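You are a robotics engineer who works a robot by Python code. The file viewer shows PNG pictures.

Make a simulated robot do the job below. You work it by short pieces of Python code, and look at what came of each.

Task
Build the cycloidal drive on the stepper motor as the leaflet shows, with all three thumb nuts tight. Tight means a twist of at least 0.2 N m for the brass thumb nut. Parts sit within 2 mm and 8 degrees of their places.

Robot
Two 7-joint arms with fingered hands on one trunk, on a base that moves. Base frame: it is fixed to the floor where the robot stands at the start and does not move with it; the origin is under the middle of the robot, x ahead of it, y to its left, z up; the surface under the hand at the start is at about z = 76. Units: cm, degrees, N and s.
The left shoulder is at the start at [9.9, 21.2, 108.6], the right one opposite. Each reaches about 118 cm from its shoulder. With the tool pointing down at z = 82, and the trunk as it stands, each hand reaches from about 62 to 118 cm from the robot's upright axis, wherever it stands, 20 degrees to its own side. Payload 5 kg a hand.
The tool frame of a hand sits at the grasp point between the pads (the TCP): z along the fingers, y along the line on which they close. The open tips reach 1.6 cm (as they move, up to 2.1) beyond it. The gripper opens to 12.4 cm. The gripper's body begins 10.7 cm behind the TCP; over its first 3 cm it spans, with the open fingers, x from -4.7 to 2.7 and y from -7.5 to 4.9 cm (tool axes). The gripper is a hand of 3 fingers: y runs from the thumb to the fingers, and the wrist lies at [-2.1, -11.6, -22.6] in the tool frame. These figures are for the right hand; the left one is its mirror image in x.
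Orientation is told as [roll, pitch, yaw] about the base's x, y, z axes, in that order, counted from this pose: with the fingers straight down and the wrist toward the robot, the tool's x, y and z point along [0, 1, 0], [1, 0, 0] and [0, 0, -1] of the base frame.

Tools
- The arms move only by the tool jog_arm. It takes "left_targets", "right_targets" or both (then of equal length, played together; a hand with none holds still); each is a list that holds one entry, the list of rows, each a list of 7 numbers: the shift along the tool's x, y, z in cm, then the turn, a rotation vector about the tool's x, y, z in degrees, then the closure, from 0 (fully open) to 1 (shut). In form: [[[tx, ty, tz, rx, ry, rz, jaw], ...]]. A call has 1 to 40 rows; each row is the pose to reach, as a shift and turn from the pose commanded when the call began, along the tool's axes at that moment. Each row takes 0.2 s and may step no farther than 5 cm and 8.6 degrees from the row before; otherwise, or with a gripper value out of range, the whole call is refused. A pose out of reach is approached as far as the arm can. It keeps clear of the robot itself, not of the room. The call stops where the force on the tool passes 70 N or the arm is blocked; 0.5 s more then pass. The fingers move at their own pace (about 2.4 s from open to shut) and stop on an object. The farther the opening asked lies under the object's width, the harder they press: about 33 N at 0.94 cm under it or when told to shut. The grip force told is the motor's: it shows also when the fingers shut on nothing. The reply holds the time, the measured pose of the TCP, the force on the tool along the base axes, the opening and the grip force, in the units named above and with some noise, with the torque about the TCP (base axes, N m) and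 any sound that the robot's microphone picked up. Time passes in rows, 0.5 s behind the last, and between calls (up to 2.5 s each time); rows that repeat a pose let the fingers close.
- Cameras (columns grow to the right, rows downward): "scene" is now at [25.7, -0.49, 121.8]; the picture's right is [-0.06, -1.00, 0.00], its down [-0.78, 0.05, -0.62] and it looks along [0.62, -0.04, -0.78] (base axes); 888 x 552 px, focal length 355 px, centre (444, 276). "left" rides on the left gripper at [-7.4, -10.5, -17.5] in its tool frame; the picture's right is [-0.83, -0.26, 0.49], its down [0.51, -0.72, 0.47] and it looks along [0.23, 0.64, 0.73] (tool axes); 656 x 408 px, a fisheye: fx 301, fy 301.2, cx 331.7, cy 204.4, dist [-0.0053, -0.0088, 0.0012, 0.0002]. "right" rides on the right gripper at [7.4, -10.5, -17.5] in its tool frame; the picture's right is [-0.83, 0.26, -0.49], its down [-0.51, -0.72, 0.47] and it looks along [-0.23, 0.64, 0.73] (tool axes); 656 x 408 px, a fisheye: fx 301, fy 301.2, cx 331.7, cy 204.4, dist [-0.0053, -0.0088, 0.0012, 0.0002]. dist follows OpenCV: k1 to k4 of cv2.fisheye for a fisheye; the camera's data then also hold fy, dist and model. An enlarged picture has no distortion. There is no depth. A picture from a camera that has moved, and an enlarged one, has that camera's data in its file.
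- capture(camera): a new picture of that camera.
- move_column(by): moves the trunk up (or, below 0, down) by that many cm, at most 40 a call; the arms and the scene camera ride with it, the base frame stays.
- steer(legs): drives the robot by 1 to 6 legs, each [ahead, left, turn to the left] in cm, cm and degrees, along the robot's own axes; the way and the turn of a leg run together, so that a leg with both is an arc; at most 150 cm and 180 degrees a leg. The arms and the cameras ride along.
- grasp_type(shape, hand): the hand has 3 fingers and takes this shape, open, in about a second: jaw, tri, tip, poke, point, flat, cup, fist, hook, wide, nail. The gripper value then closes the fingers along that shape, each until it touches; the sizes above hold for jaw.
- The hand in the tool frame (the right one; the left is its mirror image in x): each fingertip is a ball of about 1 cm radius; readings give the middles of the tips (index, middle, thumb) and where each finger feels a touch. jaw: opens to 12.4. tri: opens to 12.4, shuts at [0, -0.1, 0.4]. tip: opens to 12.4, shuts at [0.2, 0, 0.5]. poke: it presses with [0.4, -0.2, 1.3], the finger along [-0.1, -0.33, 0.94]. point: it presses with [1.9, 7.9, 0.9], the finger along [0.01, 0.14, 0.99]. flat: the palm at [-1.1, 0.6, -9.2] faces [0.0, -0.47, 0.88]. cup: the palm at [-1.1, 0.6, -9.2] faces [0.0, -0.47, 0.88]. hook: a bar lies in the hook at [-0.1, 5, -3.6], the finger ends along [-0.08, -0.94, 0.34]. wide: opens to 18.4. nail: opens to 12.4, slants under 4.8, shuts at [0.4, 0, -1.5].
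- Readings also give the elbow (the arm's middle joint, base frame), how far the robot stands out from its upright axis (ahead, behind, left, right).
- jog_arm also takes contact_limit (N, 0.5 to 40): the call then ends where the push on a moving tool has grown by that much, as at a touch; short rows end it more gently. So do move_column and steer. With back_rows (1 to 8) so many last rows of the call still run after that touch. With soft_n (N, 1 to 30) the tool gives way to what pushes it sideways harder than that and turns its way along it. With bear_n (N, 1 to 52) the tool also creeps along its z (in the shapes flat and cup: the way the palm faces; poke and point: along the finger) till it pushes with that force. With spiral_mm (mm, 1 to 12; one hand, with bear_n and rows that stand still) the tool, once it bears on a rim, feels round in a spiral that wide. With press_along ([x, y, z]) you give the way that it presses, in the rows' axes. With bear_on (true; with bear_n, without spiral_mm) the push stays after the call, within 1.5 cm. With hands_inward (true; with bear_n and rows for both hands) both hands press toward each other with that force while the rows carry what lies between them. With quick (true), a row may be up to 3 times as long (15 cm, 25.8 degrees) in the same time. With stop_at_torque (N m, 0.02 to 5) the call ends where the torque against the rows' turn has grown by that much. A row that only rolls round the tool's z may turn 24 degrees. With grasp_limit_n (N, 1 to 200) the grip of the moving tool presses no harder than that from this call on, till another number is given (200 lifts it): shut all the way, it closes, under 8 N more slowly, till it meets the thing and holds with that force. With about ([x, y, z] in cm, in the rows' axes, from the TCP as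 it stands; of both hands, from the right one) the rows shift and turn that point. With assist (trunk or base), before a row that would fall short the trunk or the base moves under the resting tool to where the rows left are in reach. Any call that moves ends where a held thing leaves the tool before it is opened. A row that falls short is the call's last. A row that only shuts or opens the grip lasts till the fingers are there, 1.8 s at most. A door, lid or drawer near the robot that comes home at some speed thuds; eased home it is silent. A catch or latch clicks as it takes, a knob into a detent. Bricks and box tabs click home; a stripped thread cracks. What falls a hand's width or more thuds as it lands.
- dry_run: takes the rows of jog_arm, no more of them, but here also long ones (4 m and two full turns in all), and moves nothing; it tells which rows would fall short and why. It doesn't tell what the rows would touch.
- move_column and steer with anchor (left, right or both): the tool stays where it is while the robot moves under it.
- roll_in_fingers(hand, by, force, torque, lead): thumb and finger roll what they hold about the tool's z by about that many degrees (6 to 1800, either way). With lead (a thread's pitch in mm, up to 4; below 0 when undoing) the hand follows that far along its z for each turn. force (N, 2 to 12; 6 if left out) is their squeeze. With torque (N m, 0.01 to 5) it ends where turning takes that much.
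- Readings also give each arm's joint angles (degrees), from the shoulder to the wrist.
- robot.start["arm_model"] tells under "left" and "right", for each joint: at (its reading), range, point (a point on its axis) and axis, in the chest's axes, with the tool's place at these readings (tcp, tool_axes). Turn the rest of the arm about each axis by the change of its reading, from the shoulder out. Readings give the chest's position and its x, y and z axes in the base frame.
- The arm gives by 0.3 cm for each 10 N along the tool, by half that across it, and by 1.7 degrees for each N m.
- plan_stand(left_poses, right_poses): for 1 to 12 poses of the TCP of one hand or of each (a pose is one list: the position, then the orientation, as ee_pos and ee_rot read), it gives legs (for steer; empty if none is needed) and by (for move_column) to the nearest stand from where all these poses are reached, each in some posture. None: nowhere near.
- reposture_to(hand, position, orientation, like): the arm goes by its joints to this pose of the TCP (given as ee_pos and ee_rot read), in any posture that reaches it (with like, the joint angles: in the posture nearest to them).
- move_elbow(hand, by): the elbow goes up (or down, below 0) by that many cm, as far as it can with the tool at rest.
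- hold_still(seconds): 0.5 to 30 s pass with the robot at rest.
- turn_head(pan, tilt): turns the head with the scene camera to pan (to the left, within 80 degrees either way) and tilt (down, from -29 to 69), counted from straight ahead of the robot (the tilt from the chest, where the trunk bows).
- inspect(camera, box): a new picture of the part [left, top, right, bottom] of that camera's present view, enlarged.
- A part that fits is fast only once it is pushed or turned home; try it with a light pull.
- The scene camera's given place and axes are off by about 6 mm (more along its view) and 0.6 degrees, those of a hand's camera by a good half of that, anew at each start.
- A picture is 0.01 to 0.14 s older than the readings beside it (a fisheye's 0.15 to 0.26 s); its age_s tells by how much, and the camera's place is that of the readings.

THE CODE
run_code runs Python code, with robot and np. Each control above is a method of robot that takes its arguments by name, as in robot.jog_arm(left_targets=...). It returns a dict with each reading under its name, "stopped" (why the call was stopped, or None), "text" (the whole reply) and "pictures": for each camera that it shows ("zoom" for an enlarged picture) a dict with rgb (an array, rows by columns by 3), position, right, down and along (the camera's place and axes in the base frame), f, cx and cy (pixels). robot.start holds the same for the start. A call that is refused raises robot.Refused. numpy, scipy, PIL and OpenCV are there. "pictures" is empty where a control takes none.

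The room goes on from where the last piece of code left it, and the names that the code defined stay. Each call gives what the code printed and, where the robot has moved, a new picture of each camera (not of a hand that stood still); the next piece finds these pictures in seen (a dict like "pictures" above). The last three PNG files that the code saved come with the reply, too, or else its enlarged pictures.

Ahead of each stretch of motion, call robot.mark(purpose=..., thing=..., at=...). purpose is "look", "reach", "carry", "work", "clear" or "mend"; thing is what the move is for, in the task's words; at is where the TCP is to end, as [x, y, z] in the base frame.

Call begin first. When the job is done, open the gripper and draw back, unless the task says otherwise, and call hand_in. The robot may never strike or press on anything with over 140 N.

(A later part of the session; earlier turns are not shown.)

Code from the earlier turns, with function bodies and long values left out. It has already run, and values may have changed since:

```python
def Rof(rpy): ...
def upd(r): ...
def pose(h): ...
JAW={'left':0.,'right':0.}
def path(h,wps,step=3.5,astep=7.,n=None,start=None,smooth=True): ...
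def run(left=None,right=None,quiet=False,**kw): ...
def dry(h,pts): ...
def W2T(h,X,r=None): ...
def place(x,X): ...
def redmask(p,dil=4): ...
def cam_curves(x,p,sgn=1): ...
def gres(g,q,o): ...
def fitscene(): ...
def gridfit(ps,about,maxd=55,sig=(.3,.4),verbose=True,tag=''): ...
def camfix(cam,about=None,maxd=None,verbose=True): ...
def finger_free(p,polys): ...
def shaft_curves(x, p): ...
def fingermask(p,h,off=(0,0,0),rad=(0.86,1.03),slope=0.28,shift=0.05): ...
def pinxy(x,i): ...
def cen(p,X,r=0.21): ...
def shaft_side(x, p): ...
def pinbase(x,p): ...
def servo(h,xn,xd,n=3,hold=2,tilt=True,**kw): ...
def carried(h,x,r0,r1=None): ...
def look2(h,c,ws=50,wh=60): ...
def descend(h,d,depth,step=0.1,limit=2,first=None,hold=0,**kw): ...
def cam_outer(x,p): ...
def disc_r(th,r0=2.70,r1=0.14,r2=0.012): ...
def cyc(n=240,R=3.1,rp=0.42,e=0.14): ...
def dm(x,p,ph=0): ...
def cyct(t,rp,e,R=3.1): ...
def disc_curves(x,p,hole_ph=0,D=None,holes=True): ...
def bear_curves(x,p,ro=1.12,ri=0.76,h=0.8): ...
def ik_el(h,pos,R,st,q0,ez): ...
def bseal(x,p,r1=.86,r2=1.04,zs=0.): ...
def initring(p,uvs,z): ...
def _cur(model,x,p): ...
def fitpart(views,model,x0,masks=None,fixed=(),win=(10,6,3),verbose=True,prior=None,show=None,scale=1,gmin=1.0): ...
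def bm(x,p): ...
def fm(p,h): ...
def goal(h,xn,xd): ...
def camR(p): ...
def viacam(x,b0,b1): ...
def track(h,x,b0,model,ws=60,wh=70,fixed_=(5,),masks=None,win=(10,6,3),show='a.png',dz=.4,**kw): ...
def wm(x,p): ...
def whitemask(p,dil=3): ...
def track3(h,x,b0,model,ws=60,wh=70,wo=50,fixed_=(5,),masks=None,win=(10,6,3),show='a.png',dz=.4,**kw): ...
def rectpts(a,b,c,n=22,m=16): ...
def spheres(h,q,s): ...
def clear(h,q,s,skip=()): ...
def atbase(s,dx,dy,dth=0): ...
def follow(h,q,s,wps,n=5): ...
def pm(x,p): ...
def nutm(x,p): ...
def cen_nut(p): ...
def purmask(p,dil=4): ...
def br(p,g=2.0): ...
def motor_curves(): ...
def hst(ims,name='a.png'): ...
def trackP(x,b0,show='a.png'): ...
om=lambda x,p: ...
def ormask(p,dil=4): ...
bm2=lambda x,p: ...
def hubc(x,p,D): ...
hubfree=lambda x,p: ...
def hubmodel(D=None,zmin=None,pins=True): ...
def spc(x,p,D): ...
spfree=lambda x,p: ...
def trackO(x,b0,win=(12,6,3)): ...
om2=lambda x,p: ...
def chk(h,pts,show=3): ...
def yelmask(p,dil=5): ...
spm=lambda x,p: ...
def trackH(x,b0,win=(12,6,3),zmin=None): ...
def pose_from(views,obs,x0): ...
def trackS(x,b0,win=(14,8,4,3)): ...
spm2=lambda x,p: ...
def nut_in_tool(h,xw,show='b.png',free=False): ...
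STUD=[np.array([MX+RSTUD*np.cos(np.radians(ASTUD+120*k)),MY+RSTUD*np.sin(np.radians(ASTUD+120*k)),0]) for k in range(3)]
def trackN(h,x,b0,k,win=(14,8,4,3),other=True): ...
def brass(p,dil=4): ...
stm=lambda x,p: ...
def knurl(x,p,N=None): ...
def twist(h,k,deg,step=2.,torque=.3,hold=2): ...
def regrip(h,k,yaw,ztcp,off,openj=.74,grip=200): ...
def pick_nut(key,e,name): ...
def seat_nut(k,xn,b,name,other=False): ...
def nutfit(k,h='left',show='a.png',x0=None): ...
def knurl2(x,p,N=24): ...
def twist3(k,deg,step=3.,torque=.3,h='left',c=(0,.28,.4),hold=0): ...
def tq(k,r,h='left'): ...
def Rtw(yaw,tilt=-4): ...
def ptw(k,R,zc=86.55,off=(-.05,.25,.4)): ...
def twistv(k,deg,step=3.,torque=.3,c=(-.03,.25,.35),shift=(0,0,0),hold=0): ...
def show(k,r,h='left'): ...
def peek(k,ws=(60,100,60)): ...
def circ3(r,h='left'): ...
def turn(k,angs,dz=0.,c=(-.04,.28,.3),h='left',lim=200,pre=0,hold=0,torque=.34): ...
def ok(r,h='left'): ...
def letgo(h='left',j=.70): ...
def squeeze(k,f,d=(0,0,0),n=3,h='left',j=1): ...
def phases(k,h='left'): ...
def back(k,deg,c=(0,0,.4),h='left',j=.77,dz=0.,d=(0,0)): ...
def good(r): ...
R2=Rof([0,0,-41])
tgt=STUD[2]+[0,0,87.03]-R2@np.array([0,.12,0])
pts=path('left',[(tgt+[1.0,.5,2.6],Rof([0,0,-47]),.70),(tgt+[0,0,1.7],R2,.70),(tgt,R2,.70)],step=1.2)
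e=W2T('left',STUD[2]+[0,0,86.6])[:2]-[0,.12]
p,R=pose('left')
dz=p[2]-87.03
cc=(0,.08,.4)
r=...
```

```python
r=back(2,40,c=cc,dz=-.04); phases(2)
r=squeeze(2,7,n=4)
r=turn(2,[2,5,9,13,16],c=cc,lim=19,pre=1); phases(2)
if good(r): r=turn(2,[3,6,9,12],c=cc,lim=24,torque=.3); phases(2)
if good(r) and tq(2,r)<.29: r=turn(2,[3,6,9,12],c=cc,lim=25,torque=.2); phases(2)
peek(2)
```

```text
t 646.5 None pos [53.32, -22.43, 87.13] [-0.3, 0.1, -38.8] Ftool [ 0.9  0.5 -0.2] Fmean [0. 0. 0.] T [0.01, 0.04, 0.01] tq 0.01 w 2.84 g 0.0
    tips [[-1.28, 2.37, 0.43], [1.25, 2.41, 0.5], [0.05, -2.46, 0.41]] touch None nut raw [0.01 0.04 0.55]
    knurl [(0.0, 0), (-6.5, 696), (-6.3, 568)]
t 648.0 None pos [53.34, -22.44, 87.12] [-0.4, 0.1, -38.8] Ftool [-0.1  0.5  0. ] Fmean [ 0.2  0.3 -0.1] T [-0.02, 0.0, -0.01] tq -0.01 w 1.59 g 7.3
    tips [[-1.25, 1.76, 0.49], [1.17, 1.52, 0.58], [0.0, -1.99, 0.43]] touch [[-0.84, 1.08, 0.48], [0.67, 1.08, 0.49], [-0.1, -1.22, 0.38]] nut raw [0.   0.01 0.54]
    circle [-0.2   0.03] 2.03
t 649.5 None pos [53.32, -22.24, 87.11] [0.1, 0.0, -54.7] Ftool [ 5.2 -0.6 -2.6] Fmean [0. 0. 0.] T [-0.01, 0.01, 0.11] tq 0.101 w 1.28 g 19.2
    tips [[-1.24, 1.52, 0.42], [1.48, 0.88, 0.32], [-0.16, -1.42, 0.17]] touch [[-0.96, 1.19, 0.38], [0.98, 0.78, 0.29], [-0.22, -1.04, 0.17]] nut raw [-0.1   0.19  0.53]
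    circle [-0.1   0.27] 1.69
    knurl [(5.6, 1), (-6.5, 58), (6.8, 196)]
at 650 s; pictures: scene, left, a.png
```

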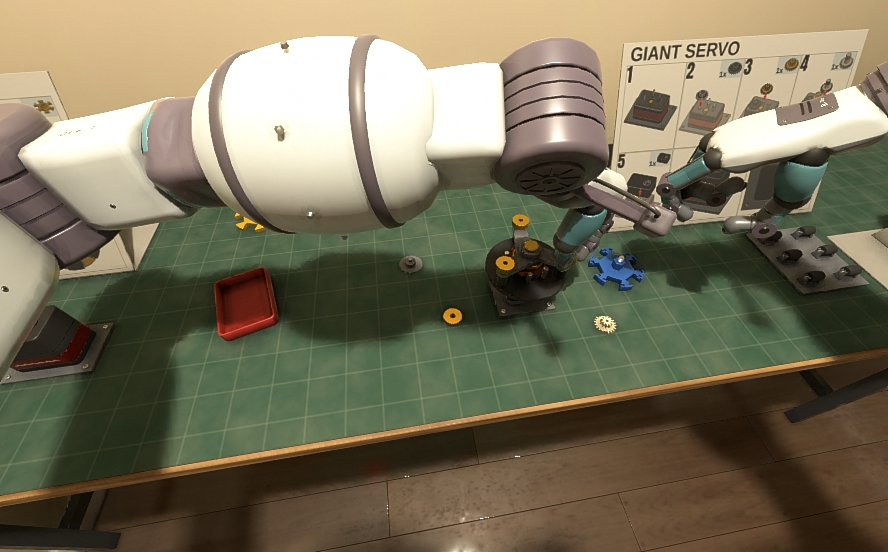

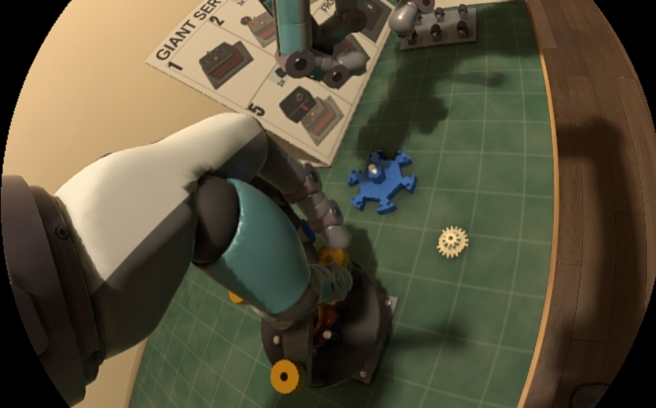

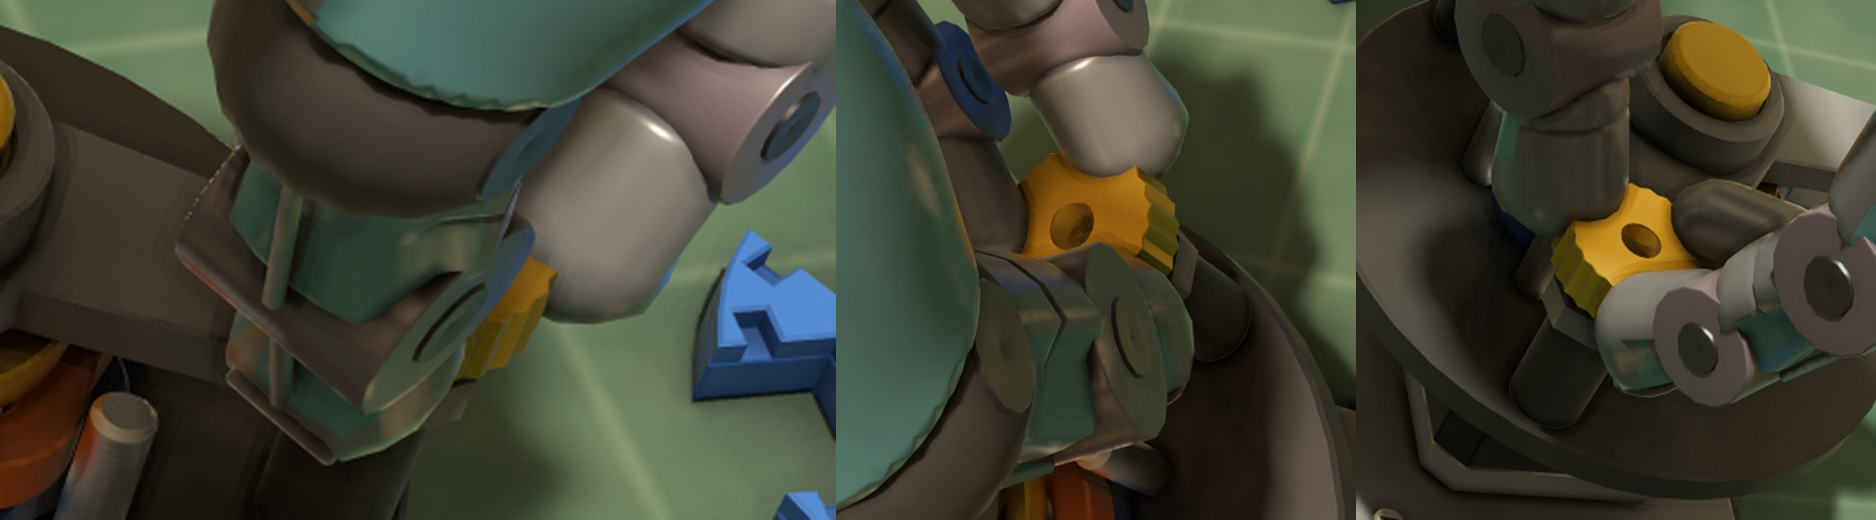

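```python
robot.mark(purpose='mend',thing='second thumb nut: grip again before the fingers slip',at=[53.3,-22.4,87.03])
r=back(2,16,c=cc,dz=.04,d=(-.05,0)); phases(2)
robot.mark(purpose='work',thing='second thumb nut: tighten',at=[53.3,-22.4,87.03])
r=squeeze(2,6,n=4)
cc=(.05,.08,.4)
r=turn(2,[2,4,6],c=cc,lim=12)
if good(r): r=turn(2,[3,6,9],c=cc,lim=17); phases(2)
if good(r): r=turn(2,[3,6,9,12],c=cc,lim=21,torque=.3); phases(2)
if good(r) and tq(2,r)<.29: r=turn(2,[3,6,9,12],c=cc,lim=24,torque=.2); phases(2)
peek(2)
```

```text
t 652.2 None pos [53.26, -22.33, 87.06] [-0.2, 0.0, -38.7] Ftool [ 0.6 -0.  -0. ] Fmean [0. 0. 0.] T [-0.03, 0.04, 0.02] tq 0.019 w 2.81 g 0.0
    tips [[-1.15, 2.37, 0.45], [1.2, 2.38, 0.54], [0.11, -2.49, 0.45]] touch None nut raw [-0.04  0.14  0.48]
    knurl [(0.0, 0), (-7.5, 708), (-7.3, 591)]
t 653.8 None pos [53.26, -22.41, 87.04] [-0.1, 0.0, -38.8] Ftool [-0.7 -1.7  0.2] Fmean [-0.4 -0.9 -0.1] T [0.0, -0.03, -0.05] tq -0.05 w 1.62 g 6.3
    tips [[-1.22, 1.84, 0.54], [1.18, 1.8, 0.35], [-0.05, -1.87, 0.45]] touch [[-0.72, 1.21, 0.53], [0.8, 1.15, 0.39], [-0.02, -0.97, 0.4]] nut raw [0.03 0.09 0.46]
    circle [-0.05  0.17] 2.04
t 654.7 None pos [53.26, -22.43, 87.01] [0.0, 0.1, -44.6] Ftool [ 0.4 -3.1 -2.6] Fmean [0. 0. 0.] T [0.02, -0.01, 0.05] tq 0.048 w 1.55 g 11.7
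    tips [[-1.25, 1.72, 0.44], [1.32, 1.68, 0.43], [-0.15, -1.87, 0.35]] touch [[-0.83, 1.15, 0.47], [0.84, 1.13, 0.4], [-0.08, -1.14, 0.4]] nut raw [0.05 0.08 0.43]
    circle [0.01 0.14] 2.02
t 655.6 None pos [53.25, -22.33, 86.97] [-0.1, 0.0, -53.7] Ftool [ 1.1 -4.5 -2.5] Fmean [0. 0. 0.] T [0.02, 0.04, 0.11] tq 0.108 w 1.48 g 17.3
    tips [[-1.36, 1.61, 0.52], [1.32, 1.53, 0.38], [-0.21, -1.79, 0.37]] touch [[-0.83, 1.11, 0.47], [0.78, 1.13, 0.36], [-0.19, -1.0, 0.35]] nut raw [0.01 0.15 0.39]
    circle [-0.06  0.15] 1.95
    knurl [(-6.5, 51), (-6.4, 173), (7.0, 316)]
t 656.6 None pos [53.28, -22.28, 86.96] [0.0, -0.2, -65.3] Ftool [ 2.4 -4.6 -0.2] Fmean [0. 0. 0.] T [0.0, 0.0, 0.12] tq 0.116 w 1.49 g 20.4
    tips [[-1.36, 1.61, 0.52], [1.32, 1.53, 0.38], [-0.18, -1.66, 0.29]] touch [[-0.84, 1.14, 0.48], [0.74, 1.1, 0.47], [-0.11, -1.05, 0.34]] nut raw [-0.01  0.18  0.38]
    circle [-0.06  0.23] 1.9
    knurl [(1.1, 151), (2.1, 254), (1.5, 388)]
t 657.9 None pos [53.2, -22.31, 86.98] [-0.1, 0.0, -77.5] Ftool [ 0.3 -3.9 -0.3] Fmean [0. 0. 0.] T [-0.02, -0.02, 0.21] tq 0.205 w 1.47 g 23.6
    tips [[-1.22, 1.66, 0.47], [1.43, 1.48, 0.45], [-0.18, -1.66, 0.29]] touch [[-0.78, 1.09, 0.37], [0.85, 1.08, 0.37], [-0.07, -0.96, 0.32]] nut raw [0.12 0.17 0.4 ]
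    circle [0.01 0.22] 1.89
    knurl [(5.5, 184), (5.2, 245), (4.2, 242)]
at 658 s; pictures: scene, left, a.png
```

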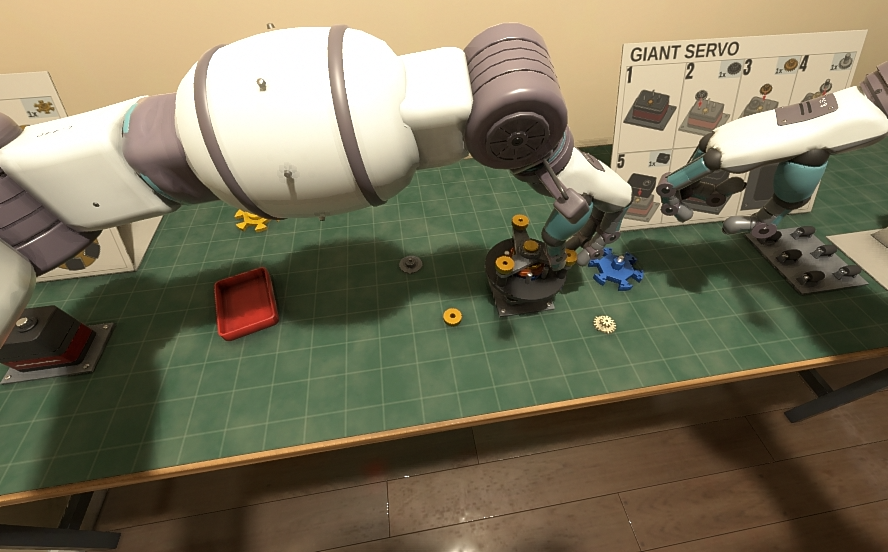

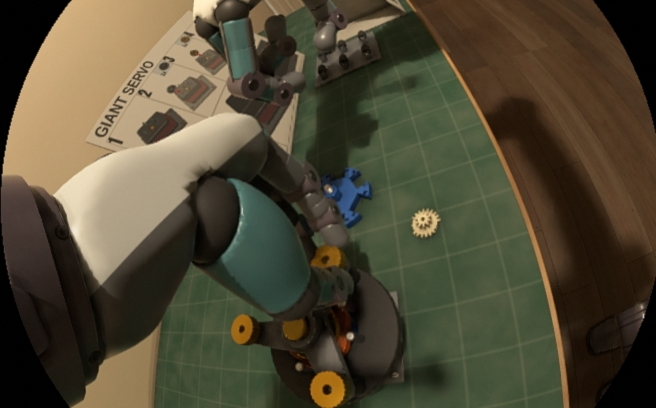

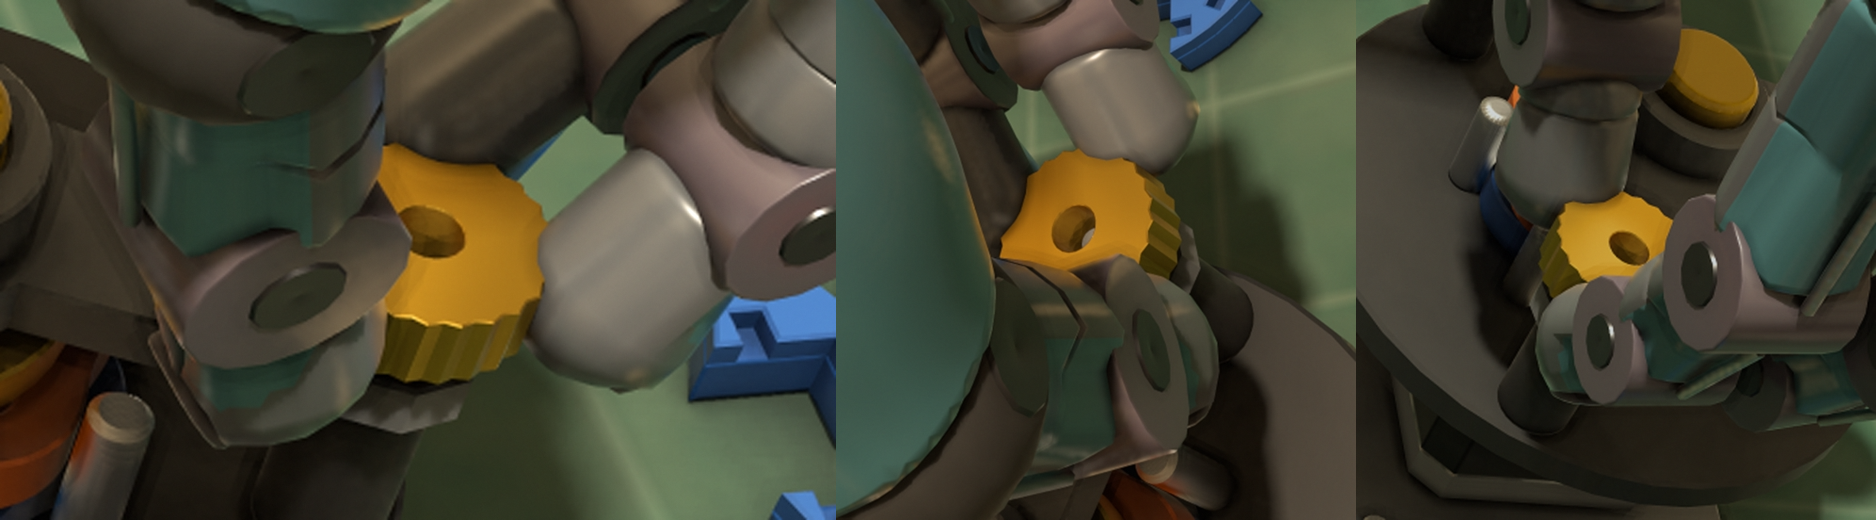

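```python
r=back(2,39,c=cc,dz=-.04); phases(2)
r=squeeze(2,6,n=4)
r=turn(2,[2,4,6],c=cc,lim=12)
if good(r): r=turn(2,[2,4,6],c=cc,lim=17)
if good(r): r=turn(2,[2,4,6],c=cc,lim=21); phases(2)
if good(r): r=turn(2,[3,6,9,11],c=cc,lim=25,torque=.25); phases(2)
if good(r) and tq(2,r)<.29: r=turn(2,[3,6,9,11],c=cc,lim=25,torque=.2); phases(2)
peek(2)
```

```text
t 660.8 None pos [53.37, -22.35, 87.0] [-0.4, 0.2, -39.0] Ftool [0.9 0.5 0.5] Fmean [0. 0. 0.] T [0.01, 0.0, 0.0] tq -0.001 w 2.89 g 0.0
    tips [[-1.33, 2.39, 0.44], [1.17, 2.37, 0.47], [-0.03, -2.61, 0.48]] touch None nut raw [-0.09  0.05  0.42]
    knurl [(0.0, 0), (4.8, 792), (4.9, 633)]
t 662.2 None pos [53.33, -22.36, 86.98] [-0.1, 0.2, -39.0] Ftool [ 0.8 -0.5 -0.1] Fmean [ 0.2  0.3 -0. ] T [-0.03, 0.0, 0.01] tq 0.01 w 1.6 g 6.1
    tips [[-1.32, 1.71, 0.53], [1.18, 1.61, 0.47], [-0.02, -1.93, 0.4]] touch [[-0.87, 1.09, 0.53], [0.8, 0.99, 0.51], [-0.12, -1.14, 0.36]] nut raw [-0.06  0.07  0.4 ]
    circle [-0.13  0.08] 2.01
t 663.3 None pos [53.37, -22.32, 86.95] [-0.3, -0.1, -44.9] Ftool [ 0.5 -0.5 -0.8] Fmean [0. 0. 0.] T [-0.05, -0.04, 0.04] tq 0.04 w 1.55 g 11.9
    tips [[-1.32, 1.71, 0.53], [1.25, 1.51, 0.55], [-0.05, -1.94, 0.32]] touch [[-0.83, 1.11, 0.47], [0.8, 0.94, 0.5], [-0.2, -1.07, 0.3]] nut raw [-0.11  0.08  0.37]
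    circle [-0.15  0.07] 2.01
t 664.2 None pos [53.38, -22.32, 86.96] [-0.1, 0.0, -50.7] Ftool [ 2.3  0.8 -0.7] Fmean [0. 0. 0.] T [-0.05, 0.0, 0.09] tq 0.087 w 1.6 g 16.7
    tips [[-1.24, 1.66, 0.52], [1.24, 1.48, 0.33], [-0.17, -1.87, 0.4]] touch [[-0.77, 1.26, 0.49], [0.71, 0.97, 0.41], [-0.18, -1.18, 0.31]] nut raw [-0.11  0.08  0.38]
    circle [-0.11  0.08] 1.95
t 665.0 None pos [53.32, -22.35, 86.94] [0.3, -0.1, -56.5] Ftool [ 3.7 -0.1  0.2] Fmean [0. 0. 0.] T [-0.02, 0.02, 0.22] tq 0.216 w 1.58 g 21.4
    tips [[-1.24, 1.66, 0.52], [1.4, 1.37, 0.39], [-0.23, -1.76, 0.26]] touch [[-0.76, 1.26, 0.37], [0.85, 1.06, 0.46], [-0.06, -1.03, 0.26]] nut raw [-0.03  0.1   0.36]
    circle [-0.07  0.15] 1.91
    knurl [(3.4, 19), (2.7, 214), (3.5, 330)]
t 666.0 None pos [53.4, -22.42, 86.94] [0.1, -0.2, -67.5] Ftool [ 1.7 -2.   0.2] Fmean [0. 0. 0.] T [0.04, 0.02, 0.24] tq 0.241 w 1.5 g 24.8
    tips [[-1.32, 1.8, 0.55], [1.37, 1.32, 0.41], [-0.36, -1.77, 0.35]] touch [[-0.91, 1.06, 0.54], [0.77, 1.05, 0.47], [-0.04, -1.03, 0.34]] nut raw [-0.06  0.01  0.36]
    circle [-0.22  0.18] 1.96
    knurl [(-6.6, 101), (-6.1, 149), (-5.0, 373)]
t 667.3 None pos [53.45, -22.4, 86.97] [0.1, 0.1, -78.1] Ftool [ 2.1 -3.  -0.5] Fmean [0. 0. 0.] T [0.03, -0.01, 0.24] tq 0.243 w 1.41 g 25.0
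    tips [[-1.32, 1.8, 0.55], [1.26, 1.51, 0.43], [-0.19, -1.78, 0.32]] touch [[-0.97, 1.12, 0.51], [0.75, 1.03, 0.42], [-0.05, -1.04, 0.29]] nut raw [-0.11  0.03  0.39]
    circle [-0.2   0.19] 1.97
    knurl [(0.6, 78), (0.6, 118), (1.0, 184)]
at 667 s; pictures: scene, a.png
```

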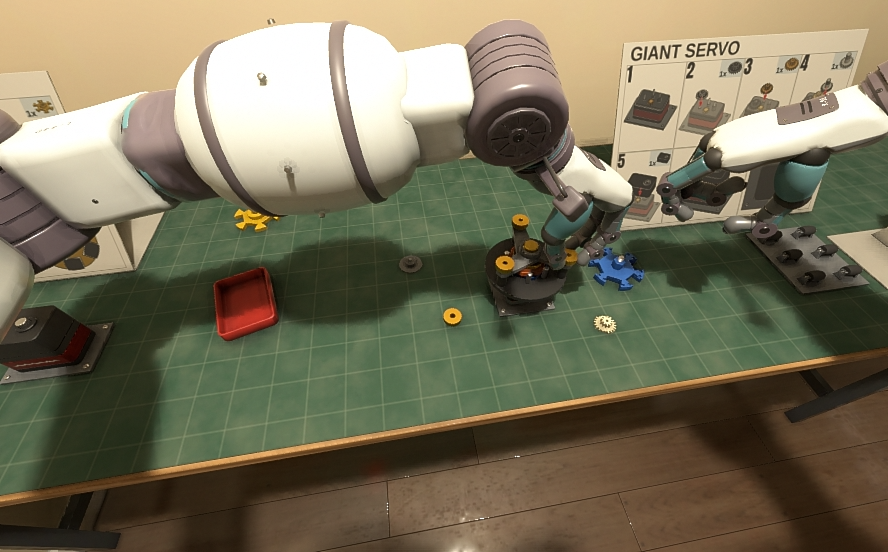

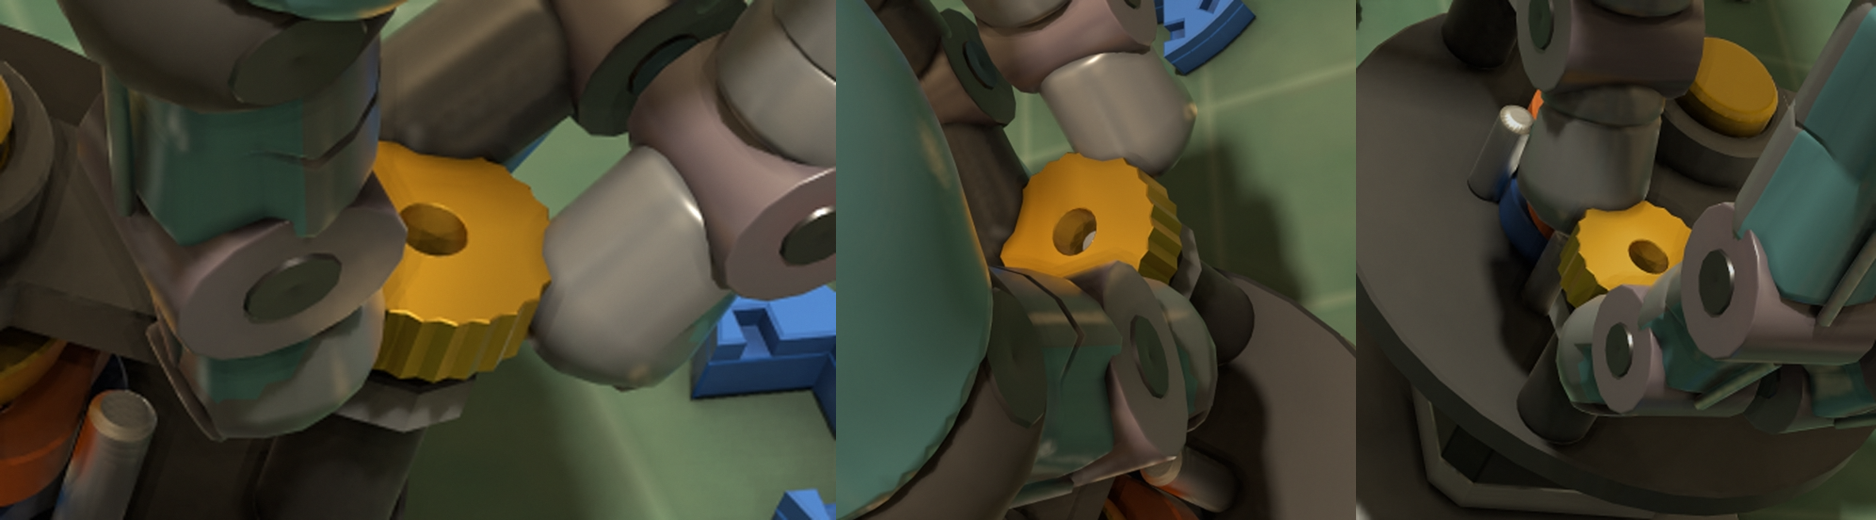

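```python
r=back(2,39,c=cc,dz=-.04,d=(-.04,0)); phases(2)
r=squeeze(2,6,n=4)
r=turn(2,[2,4,6],c=cc,lim=12)
if good(r): r=turn(2,[2,4,6],c=cc,lim=17)
if good(r): r=turn(2,[2,4,6],c=cc,lim=22); phases(2)
if good(r): r=turn(2,[3,6,9,11],c=cc,lim=26,torque=.25); phases(2)
if good(r) and tq(2,r)<.29: r=turn(2,[3,6,9,11],c=cc,lim=26,torque=.2); phases(2)
peek(2)
```

```text
t 669.8 None pos [53.32, -22.44, 87.1] [-0.3, 0.1, -39.7] Ftool [-0.   0.1  0.5] Fmean [0. 0. 0.] T [0.04, -0.04, 0.01] tq 0.01 w 3.05 g 0.1
    tips [[-1.21, 2.44, 0.5], [1.28, 2.33, 0.38], [0.03, -2.5, 0.25]] touch None nut raw [0.01 0.03 0.52]
    knurl [(0.0, 0), (-0.0, 743), (0.0, 595)]
t 671.1 None pos [53.32, -22.47, 87.12] [-0.2, 0.1, -39.8] Ftool [ 0.2  0.9 -0.3] Fmean [-0.1  0.4 -0.2] T [-0.01, 0.0, 0.03] tq 0.03 w 1.83 g 3.9
    tips [[-1.19, 1.82, 0.49], [1.23, 1.75, 0.43], [-0.07, -1.98, 0.27]] touch [[-0.8, 1.14, 0.45], [0.7, 1.11, 0.43], [-0.04, -1.16, 0.28]] nut raw [0.04 0.01 0.54]
    circle [-0.03  0.1 ] 2.08
t 672.2 None pos [53.33, -22.47, 87.08] [0.1, 0.0, -45.6] Ftool [ 0.1  1.8 -0.2] Fmean [0. 0. 0.] T [0.02, -0.04, 0.09] tq 0.09 w 1.79 g 11.3
    tips [[-1.16, 1.72, 0.44], [1.34, 1.64, 0.36], [-0.13, -1.9, 0.33]] touch [[-0.64, 1.06, 0.48], [0.81, 1.07, 0.4], [-0.06, -1.16, 0.23]] nut raw [ 0.03 -0.    0.5 ]
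    circle [0.04 0.1 ] 2.01
t 673.3 None pos [53.36, -22.43, 87.1] [0.1, -0.2, -51.8] Ftool [ 2.7 -1.  -0.1] Fmean [0. 0. 0.] T [0.03, -0.01, 0.08] tq 0.08 w 1.6 g 16.9
    tips [[-1.15, 1.67, 0.44], [1.3, 1.5, 0.29], [-0.19, -1.87, 0.33]] touch [[-0.77, 1.11, 0.41], [0.76, 1.11, 0.38], [-0.13, -1.16, 0.31]] nut raw [-0.02  0.01  0.52]
    circle [-0.03  0.07] 1.95
t 674.2 None pos [53.44, -22.5, 87.07] [0.0, 0.0, -57.2] Ftool [ 3.2 -0.9  0.6] Fmean [0. 0. 0.] T [0.01, 0.04, 0.21] tq 0.213 w 1.5 g 22.0
    tips [[-1.19, 1.56, 0.48], [1.3, 1.5, 0.29], [-0.21, -1.75, 0.29]] touch [[-0.79, 1.04, 0.54], [0.79, 1.04, 0.43], [-0.04, -1.09, 0.3]] nut raw [-0.05 -0.09  0.49]
    circle [0.02 0.12] 1.88
    knurl [(0.3, 25), (-1.7, 262), (-1.6, 410)]
t 675.4 None pos [53.48, -22.46, 87.05] [0.0, -0.3, -68.5] Ftool [ 1.6 -0.6  0.2] Fmean [0. 0. 0.] T [-0.02, -0.02, 0.2] tq 0.202 w 1.49 g 25.6
    tips [[-1.27, 1.54, 0.48], [1.16, 1.47, 0.39], [-0.21, -1.75, 0.29]] touch [[-0.95, 1.09, 0.49], [0.73, 1.0, 0.44], [-0.21, -1.06, 0.26]] nut raw [-0.12 -0.06  0.47]
    circle [-0.1  0.1] 1.86
    knurl [(6.9, 99), (5.4, 114), (6.2, 357)]
t 676.6 None pos [53.56, -22.4, 87.24] [0.4, 0.2, -79.4] Ftool [ 8.3 -3.4 -4.7] Fmean [0. 0. 0.] T [0.23, -0.14, 0.18] tq 0.186 w 0.67 g 26.4
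    tips [[-1.35, 1.27, 0.49], [1.34, 0.83, 0.4], [1.02, -0.26, -0.21]] touch [[-1.07, 1.04, 0.51], [0.79, 0.83, 0.78], [0.96, -0.18, 0.48]] nut raw [-0.22  0.01  0.66]
    circle [-0.07  0.65] 1.42
    knurl [(5.4, 68), (5.8, 72), (5.1, 163)]
at 677 s; pictures: scene, left, a.png
```

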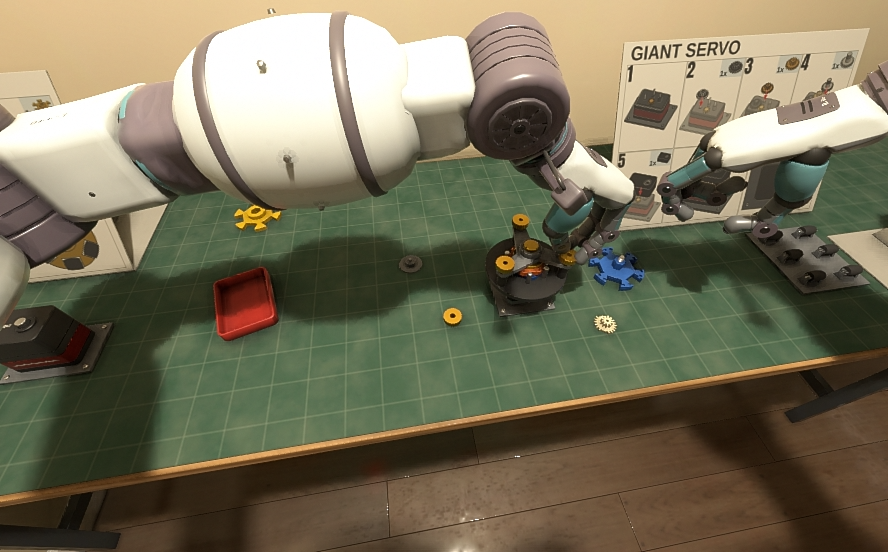

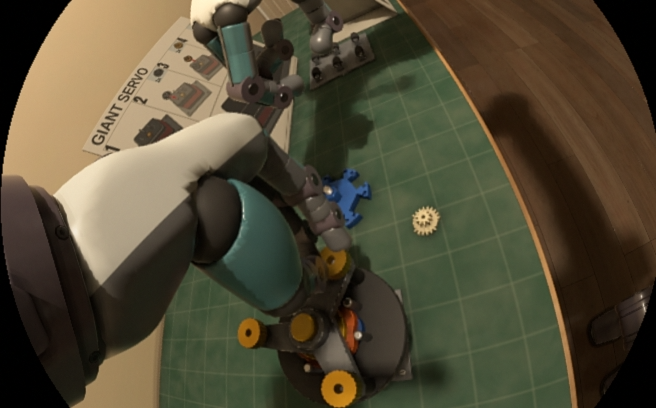

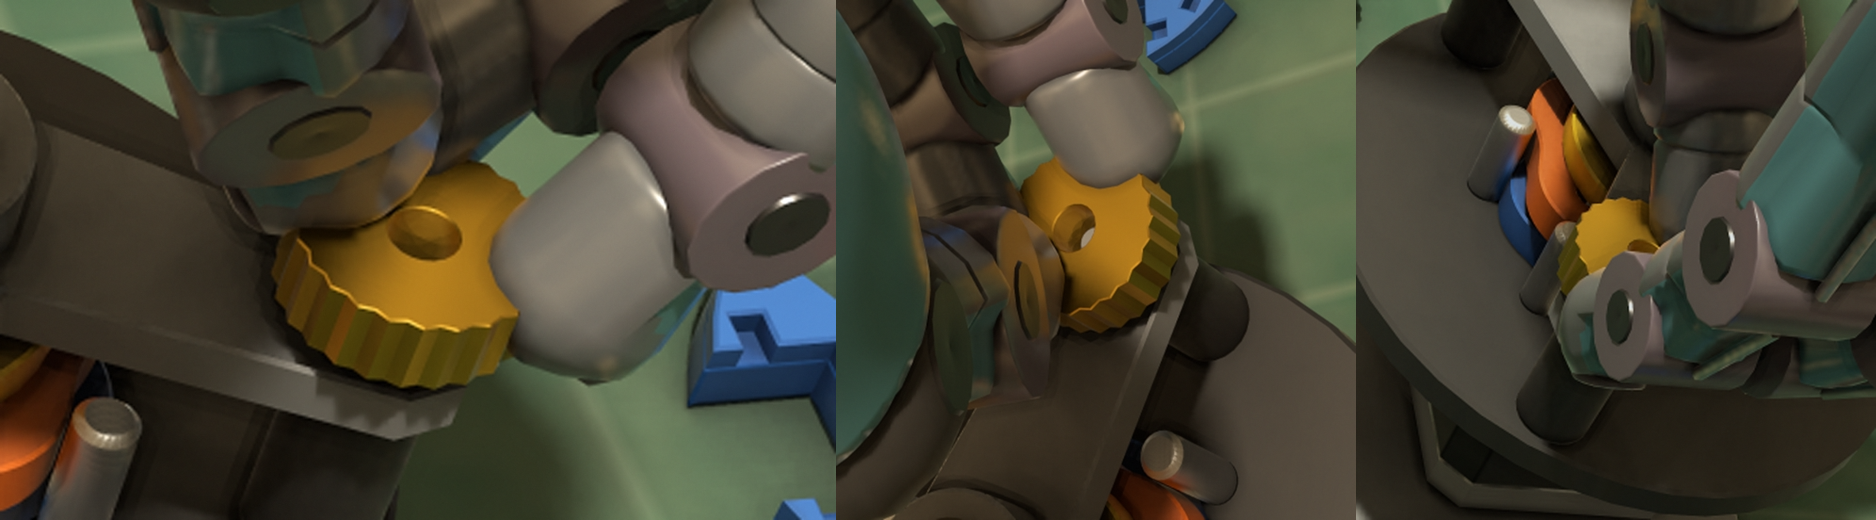

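```python
robot.mark(purpose='clear',thing='second thumb nut',at=[53.4,-22.4,89.5])
r=upd(robot.jog_arm(left_targets=[[[0,0,-.2,0,0,0,.8],[0,0,-.4,0,0,0,.74],[0,0,-.6,0,0,0,.70],[0,0,-1.0,0,0,0,.70],[0,0,-1.9,0,0,0,.70],[0,0,-2.4,0,0,0,.70]]])); JAW['left']=.70; show(2,r)
x,vs=nutfit(2); print('nut0'); phases(0); print('nut1'); phases(1)
R2=Rof([0,0,-158]); tgt=STUD[1]+[0,0,87.0]-R2@np.array([.03,.1,0])
pts=path('left',[(tgt+[0,-1.2,2.6],Rof([0,0,-146]),.70),(tgt+[0,0,1.7],R2,.70),(tgt,R2,.70),(tgt,Rof([0,0,-198]),.70)],step=1.6)
dry('left',pts) if True else None
chk('left',pts)
```

```text
t 678.2 None pos [53.35, -22.38, 89.42] [0.0, -0.2, -79.9] Ftool [ 0.4 -0.5  0.5] Fmean [0. 0. 0.] T [0.03, -0.05, -0.02] tq -0.02 w 3.64 g 0.0
    tips [[-1.21, 2.78, 0.52], [1.31, 2.85, 0.55], [-0.03, -3.01, 0.42]] touch None nut raw [-0.01  0.06  2.84]
fit [(53.354), (-22.445), (87.023), (0.0), (0.0), (0.0), (1.22), (0.348), (0.89)] n [101, 104, 85] med 0.9 sd [0. 0. 0.]
in tool [0.21 0.37 2.39] raw [-0.01  0.06  2.4 ] knurl [(5.9, 499), (5.9, 693), (5.9, 432)]
nut0
    knurl [(2.7, 746), (2.6, 751), (3.1, 51)]
nut1
    knurl [(-4.0, 786), (-4.1, 847), (-5.4, 205)]
every row is in reach
left fingertips at the last pose, as now bent (base frame): [[51.6, -11.4, 86.5], [50.8, -13.7, 86.5], [56.7, -14.3, 86.6]]
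0 [ 53.38 -21.98  89.43] [119.  17. -83. 115.  77. -62.  16.] 0.0 elbow [ 56.  34. 106.] (8.6, 'hand-motor')
3 [ 53.57 -19.6   89.48] [117.  18. -79. 111.  93. -64. -13.] 0.0 elbow [ 56.  35. 104.] (8.6, 'hand-motor')
6 [ 53.75 -17.21  89.54] [114.  17. -76. 106. 105. -73. -38.] 0.0 elbow [ 56.  34. 103.] (8.9, 'hand-motor')
9 [ 53.94 -14.82  89.59] [114.  15. -75. 101. 113. -84. -58.] 0.0 elbow [ 56.  33. 102.] (8.8, 'hand-motor')
12 [ 53.96 -13.39  87.27] [112.  14. -76.  98. 115. -92. -71.] 0.0 elbow [ 56.  31. 101.] (6.4, 'hand-motor')
15 [ 53.96 -13.39  87.  ] [ 113.    9.  -77.   94.  116. -102.  -86.] 0.0 elbow [ 57.  28. 101.] (6.1, 'hand-motor')
18 [ 53.96 -13.39  87.  ] [ 114.    5.  -79.   92.  116. -111. -101.] 0.0 elbow [ 57.  24. 102.] (6.2, 'hand-motor')
19 [ 53.96 -13.39  87.  ] [ 114.    5.  -79.   92.  116. -112. -102.] 0.0 elbow [ 57.  24. 102.] (6.2, 'hand-motor')
min (6.1, 'hand-motor') 20
at 678 s; pictures: scene, left, a.png
```

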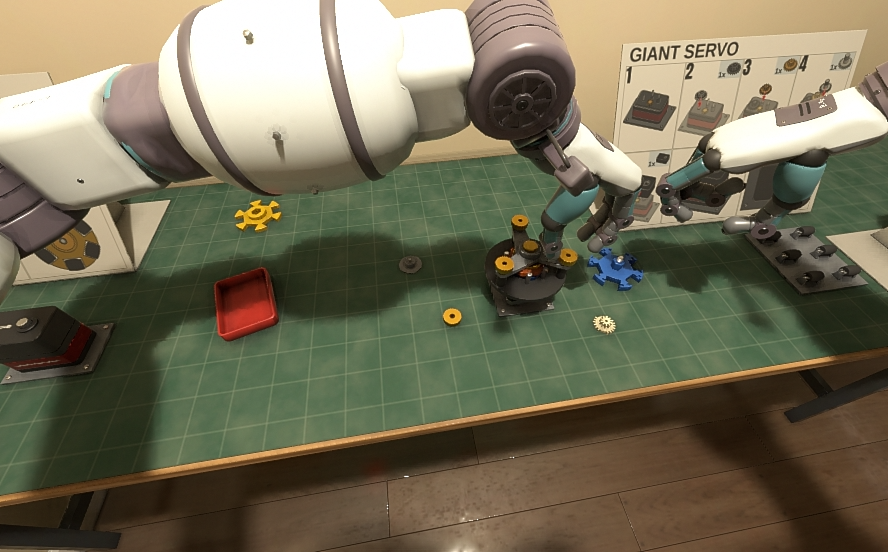

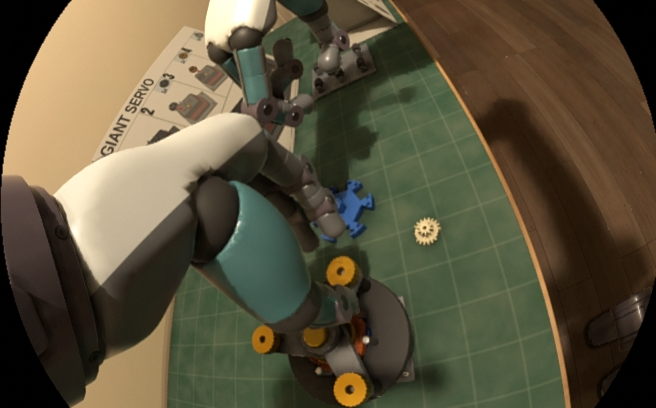

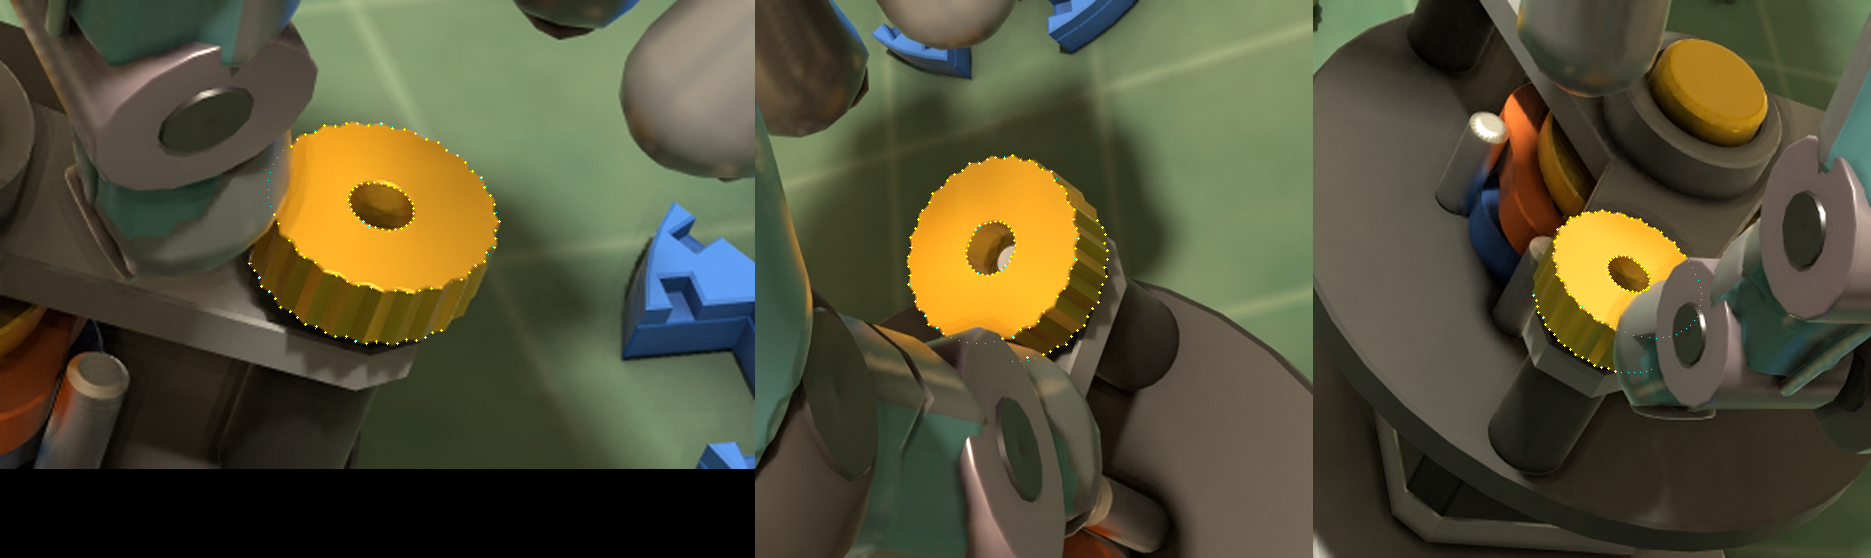

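```python
robot.mark(purpose='reach',thing='third thumb nut',at=[float(v) for v in tgt])
pts=path('left',[(tgt+[0,-1.0,2.5],Rof([0,0,-148]),.70),(tgt+[0,0,1.6],R2,.70)],step=1.2)
r=run(left=pts,quiet=True); show(1,r)
e=W2T('left',STUD[1]+[0,0,86.6])[:2]-[.03,.1]; print('err',e.round(2))
```

```text
t 681.1 None pos [53.88, -13.53, 88.56] [-0.1, -0.2, -158.2] Ftool [0.3 0.  1.2] Fmean [0. 0. 0.] T [0.0, 0.04, 0.01] tq 0.01 w 3.68 g 0.0
    tips [[-1.21, 2.78, 0.52], [1.31, 2.85, 0.55], [-0.03, -3.01, 0.42]] touch None nut raw [-0.07 -0.03  1.98]
err [-0.1  -0.13]
at 681 s; pictures: scene, left
```

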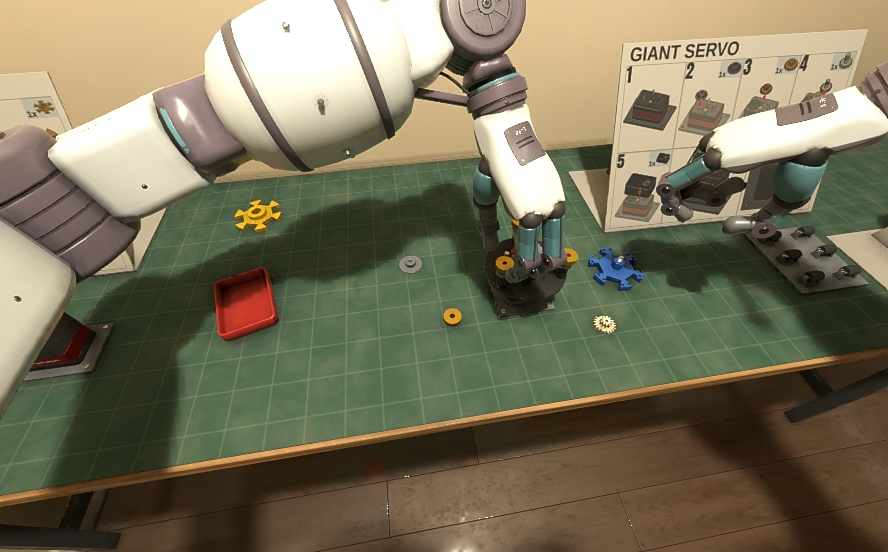

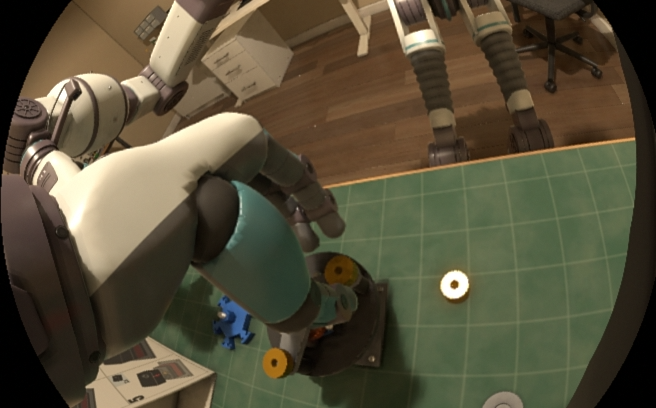

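```python
dz=1.62; a_=(-.03,-.08)
r=upd(robot.jog_arm(left_targets=[[[a_[0]/2,a_[1]/2,dz*.5,0,0,0,.72],[*a_,dz*.88,0,0,0,.74],[*a_,dz,0,0,0,.77]]+[[*a_,dz,0,0,0,1]]*4],grasp_limit_n=6)); JAW['left']=1
show(1,r); print(circ3(r)); phases(1)
robot.mark(purpose='work',thing='third thumb nut: tighten',at=[53.95,-13.4,87.0])
cc=(.02,.08,.4)
if good(r) and np.linalg.norm(circ3(r)[0]-cc[:2])<.3:
    r=turn(1,[2,4,6],c=cc,lim=12)
    if good(r): r=turn(1,[3,6,9],c=cc,lim=17); phases(1)
    if good(r): r=turn(1,[3,6,9,12],c=cc,lim=21,torque=.3); phases(1)
    if good(r): r=turn(1,[3,6,9,12],c=cc,lim=22,torque=.2); phases(1)
peek(1)
```

```text
t 683.6 None pos [54.0, -13.35, 86.96] [-0.1, 0.0, -157.8] Ftool [-0.2 -0.6 -0.6] Fmean [-0.4 -0.7 -0.7] T [-0.01, 0.03, 0.0] tq -0.0 w 1.82 g 3.8
    tips [[-1.24, 1.59, 0.57], [1.23, 1.92, 0.52], [-0.01, -1.99, 0.31]] touch [[-0.77, 1.02, 0.46], [0.96, 1.23, 0.44], [0.12, -1.15, 0.32]] nut raw [0.05 0.15 0.38]
(array([0.22, 0.09]), np.float64(2.091879038675618))
    knurl [(-4.2, 307), (-4.2, 189), (-4.4, 226)]
t 684.6 None pos [54.02, -13.35, 86.94] [-0.1, -0.3, -163.8] Ftool [-1.7 -1.9 -1.7] Fmean [0. 0. 0.] T [0.01, -0.02, 0.04] tq 0.042 w 1.69 g 12.5
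    tips [[-1.17, 1.54, 0.56], [1.23, 1.8, 0.43], [-0.09, -1.95, 0.34]] touch [[-0.74, 0.99, 0.56], [0.88, 1.07, 0.44], [-0.05, -1.04, 0.3]] nut raw [0.06 0.16 0.36]
    circle [0.21 0.05] 2.03
t 685.6 None pos [53.99, -13.28, 87.03] [0.0, -0.4, -172.6] Ftool [-0.4 -3.6 -0.8] Fmean [0. 0. 0.] T [0.02, -0.05, 0.11] tq 0.105 w 1.76 g 16.8
    tips [[-1.32, 1.4, 0.38], [1.33, 1.71, 0.38], [-0.34, -1.78, 0.27]] touch [[-0.66, 1.01, 0.43], [0.88, 1.29, 0.36], [-0.02, -1.09, 0.3]] nut raw [0.16 0.13 0.45]
    circle [0.17 0.12] 1.97
    knurl [(-5.1, 20), (0.0, 0), (-5.8, 149)]
t 686.8 None pos [53.98, -13.37, 86.96] [0.1, -0.3, 175.3] Ftool [ 1.  -3.1 -0.2] Fmean [0. 0. 0.] T [0.0, -0.01, 0.15] tq 0.146 w 1.65 g 20.8
    tips [[-1.32, 1.4, 0.38], [1.33, 1.71, 0.38], [-0.19, -1.83, 0.27]] touch [[-0.69, 0.93, 0.4], [0.9, 1.27, 0.48], [-0.02, -1.14, 0.29]] nut raw [0.09 0.09 0.38]
    circle [0.17 0.11] 1.97
    knurl [(-2.1, 85), (-2.8, 86), (-2.9, 175)]
t 688.1 None pos [54.0, -13.38, 86.95] [-0.1, -0.2, 163.3] Ftool [ 1.  -4.8 -2.5] Fmean [0. 0. 0.] T [0.0, 0.01, 0.24] tq 0.234 w 1.6 g 21.6
    tips [[-1.22, 1.4, 0.46], [1.33, 1.71, 0.38], [-0.1, -1.82, 0.3]] touch [[-0.69, 0.9, 0.4], [0.89, 1.18, 0.4], [0.08, -1.15, 0.29]] nut raw [0.11 0.09 0.37]
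    circle [0.23 0.1 ] 1.95
    knurl [(0.6, 77), (-0.0, 95), (1.1, 218)]
at 688 s; pictures: scene, left, a.png
```

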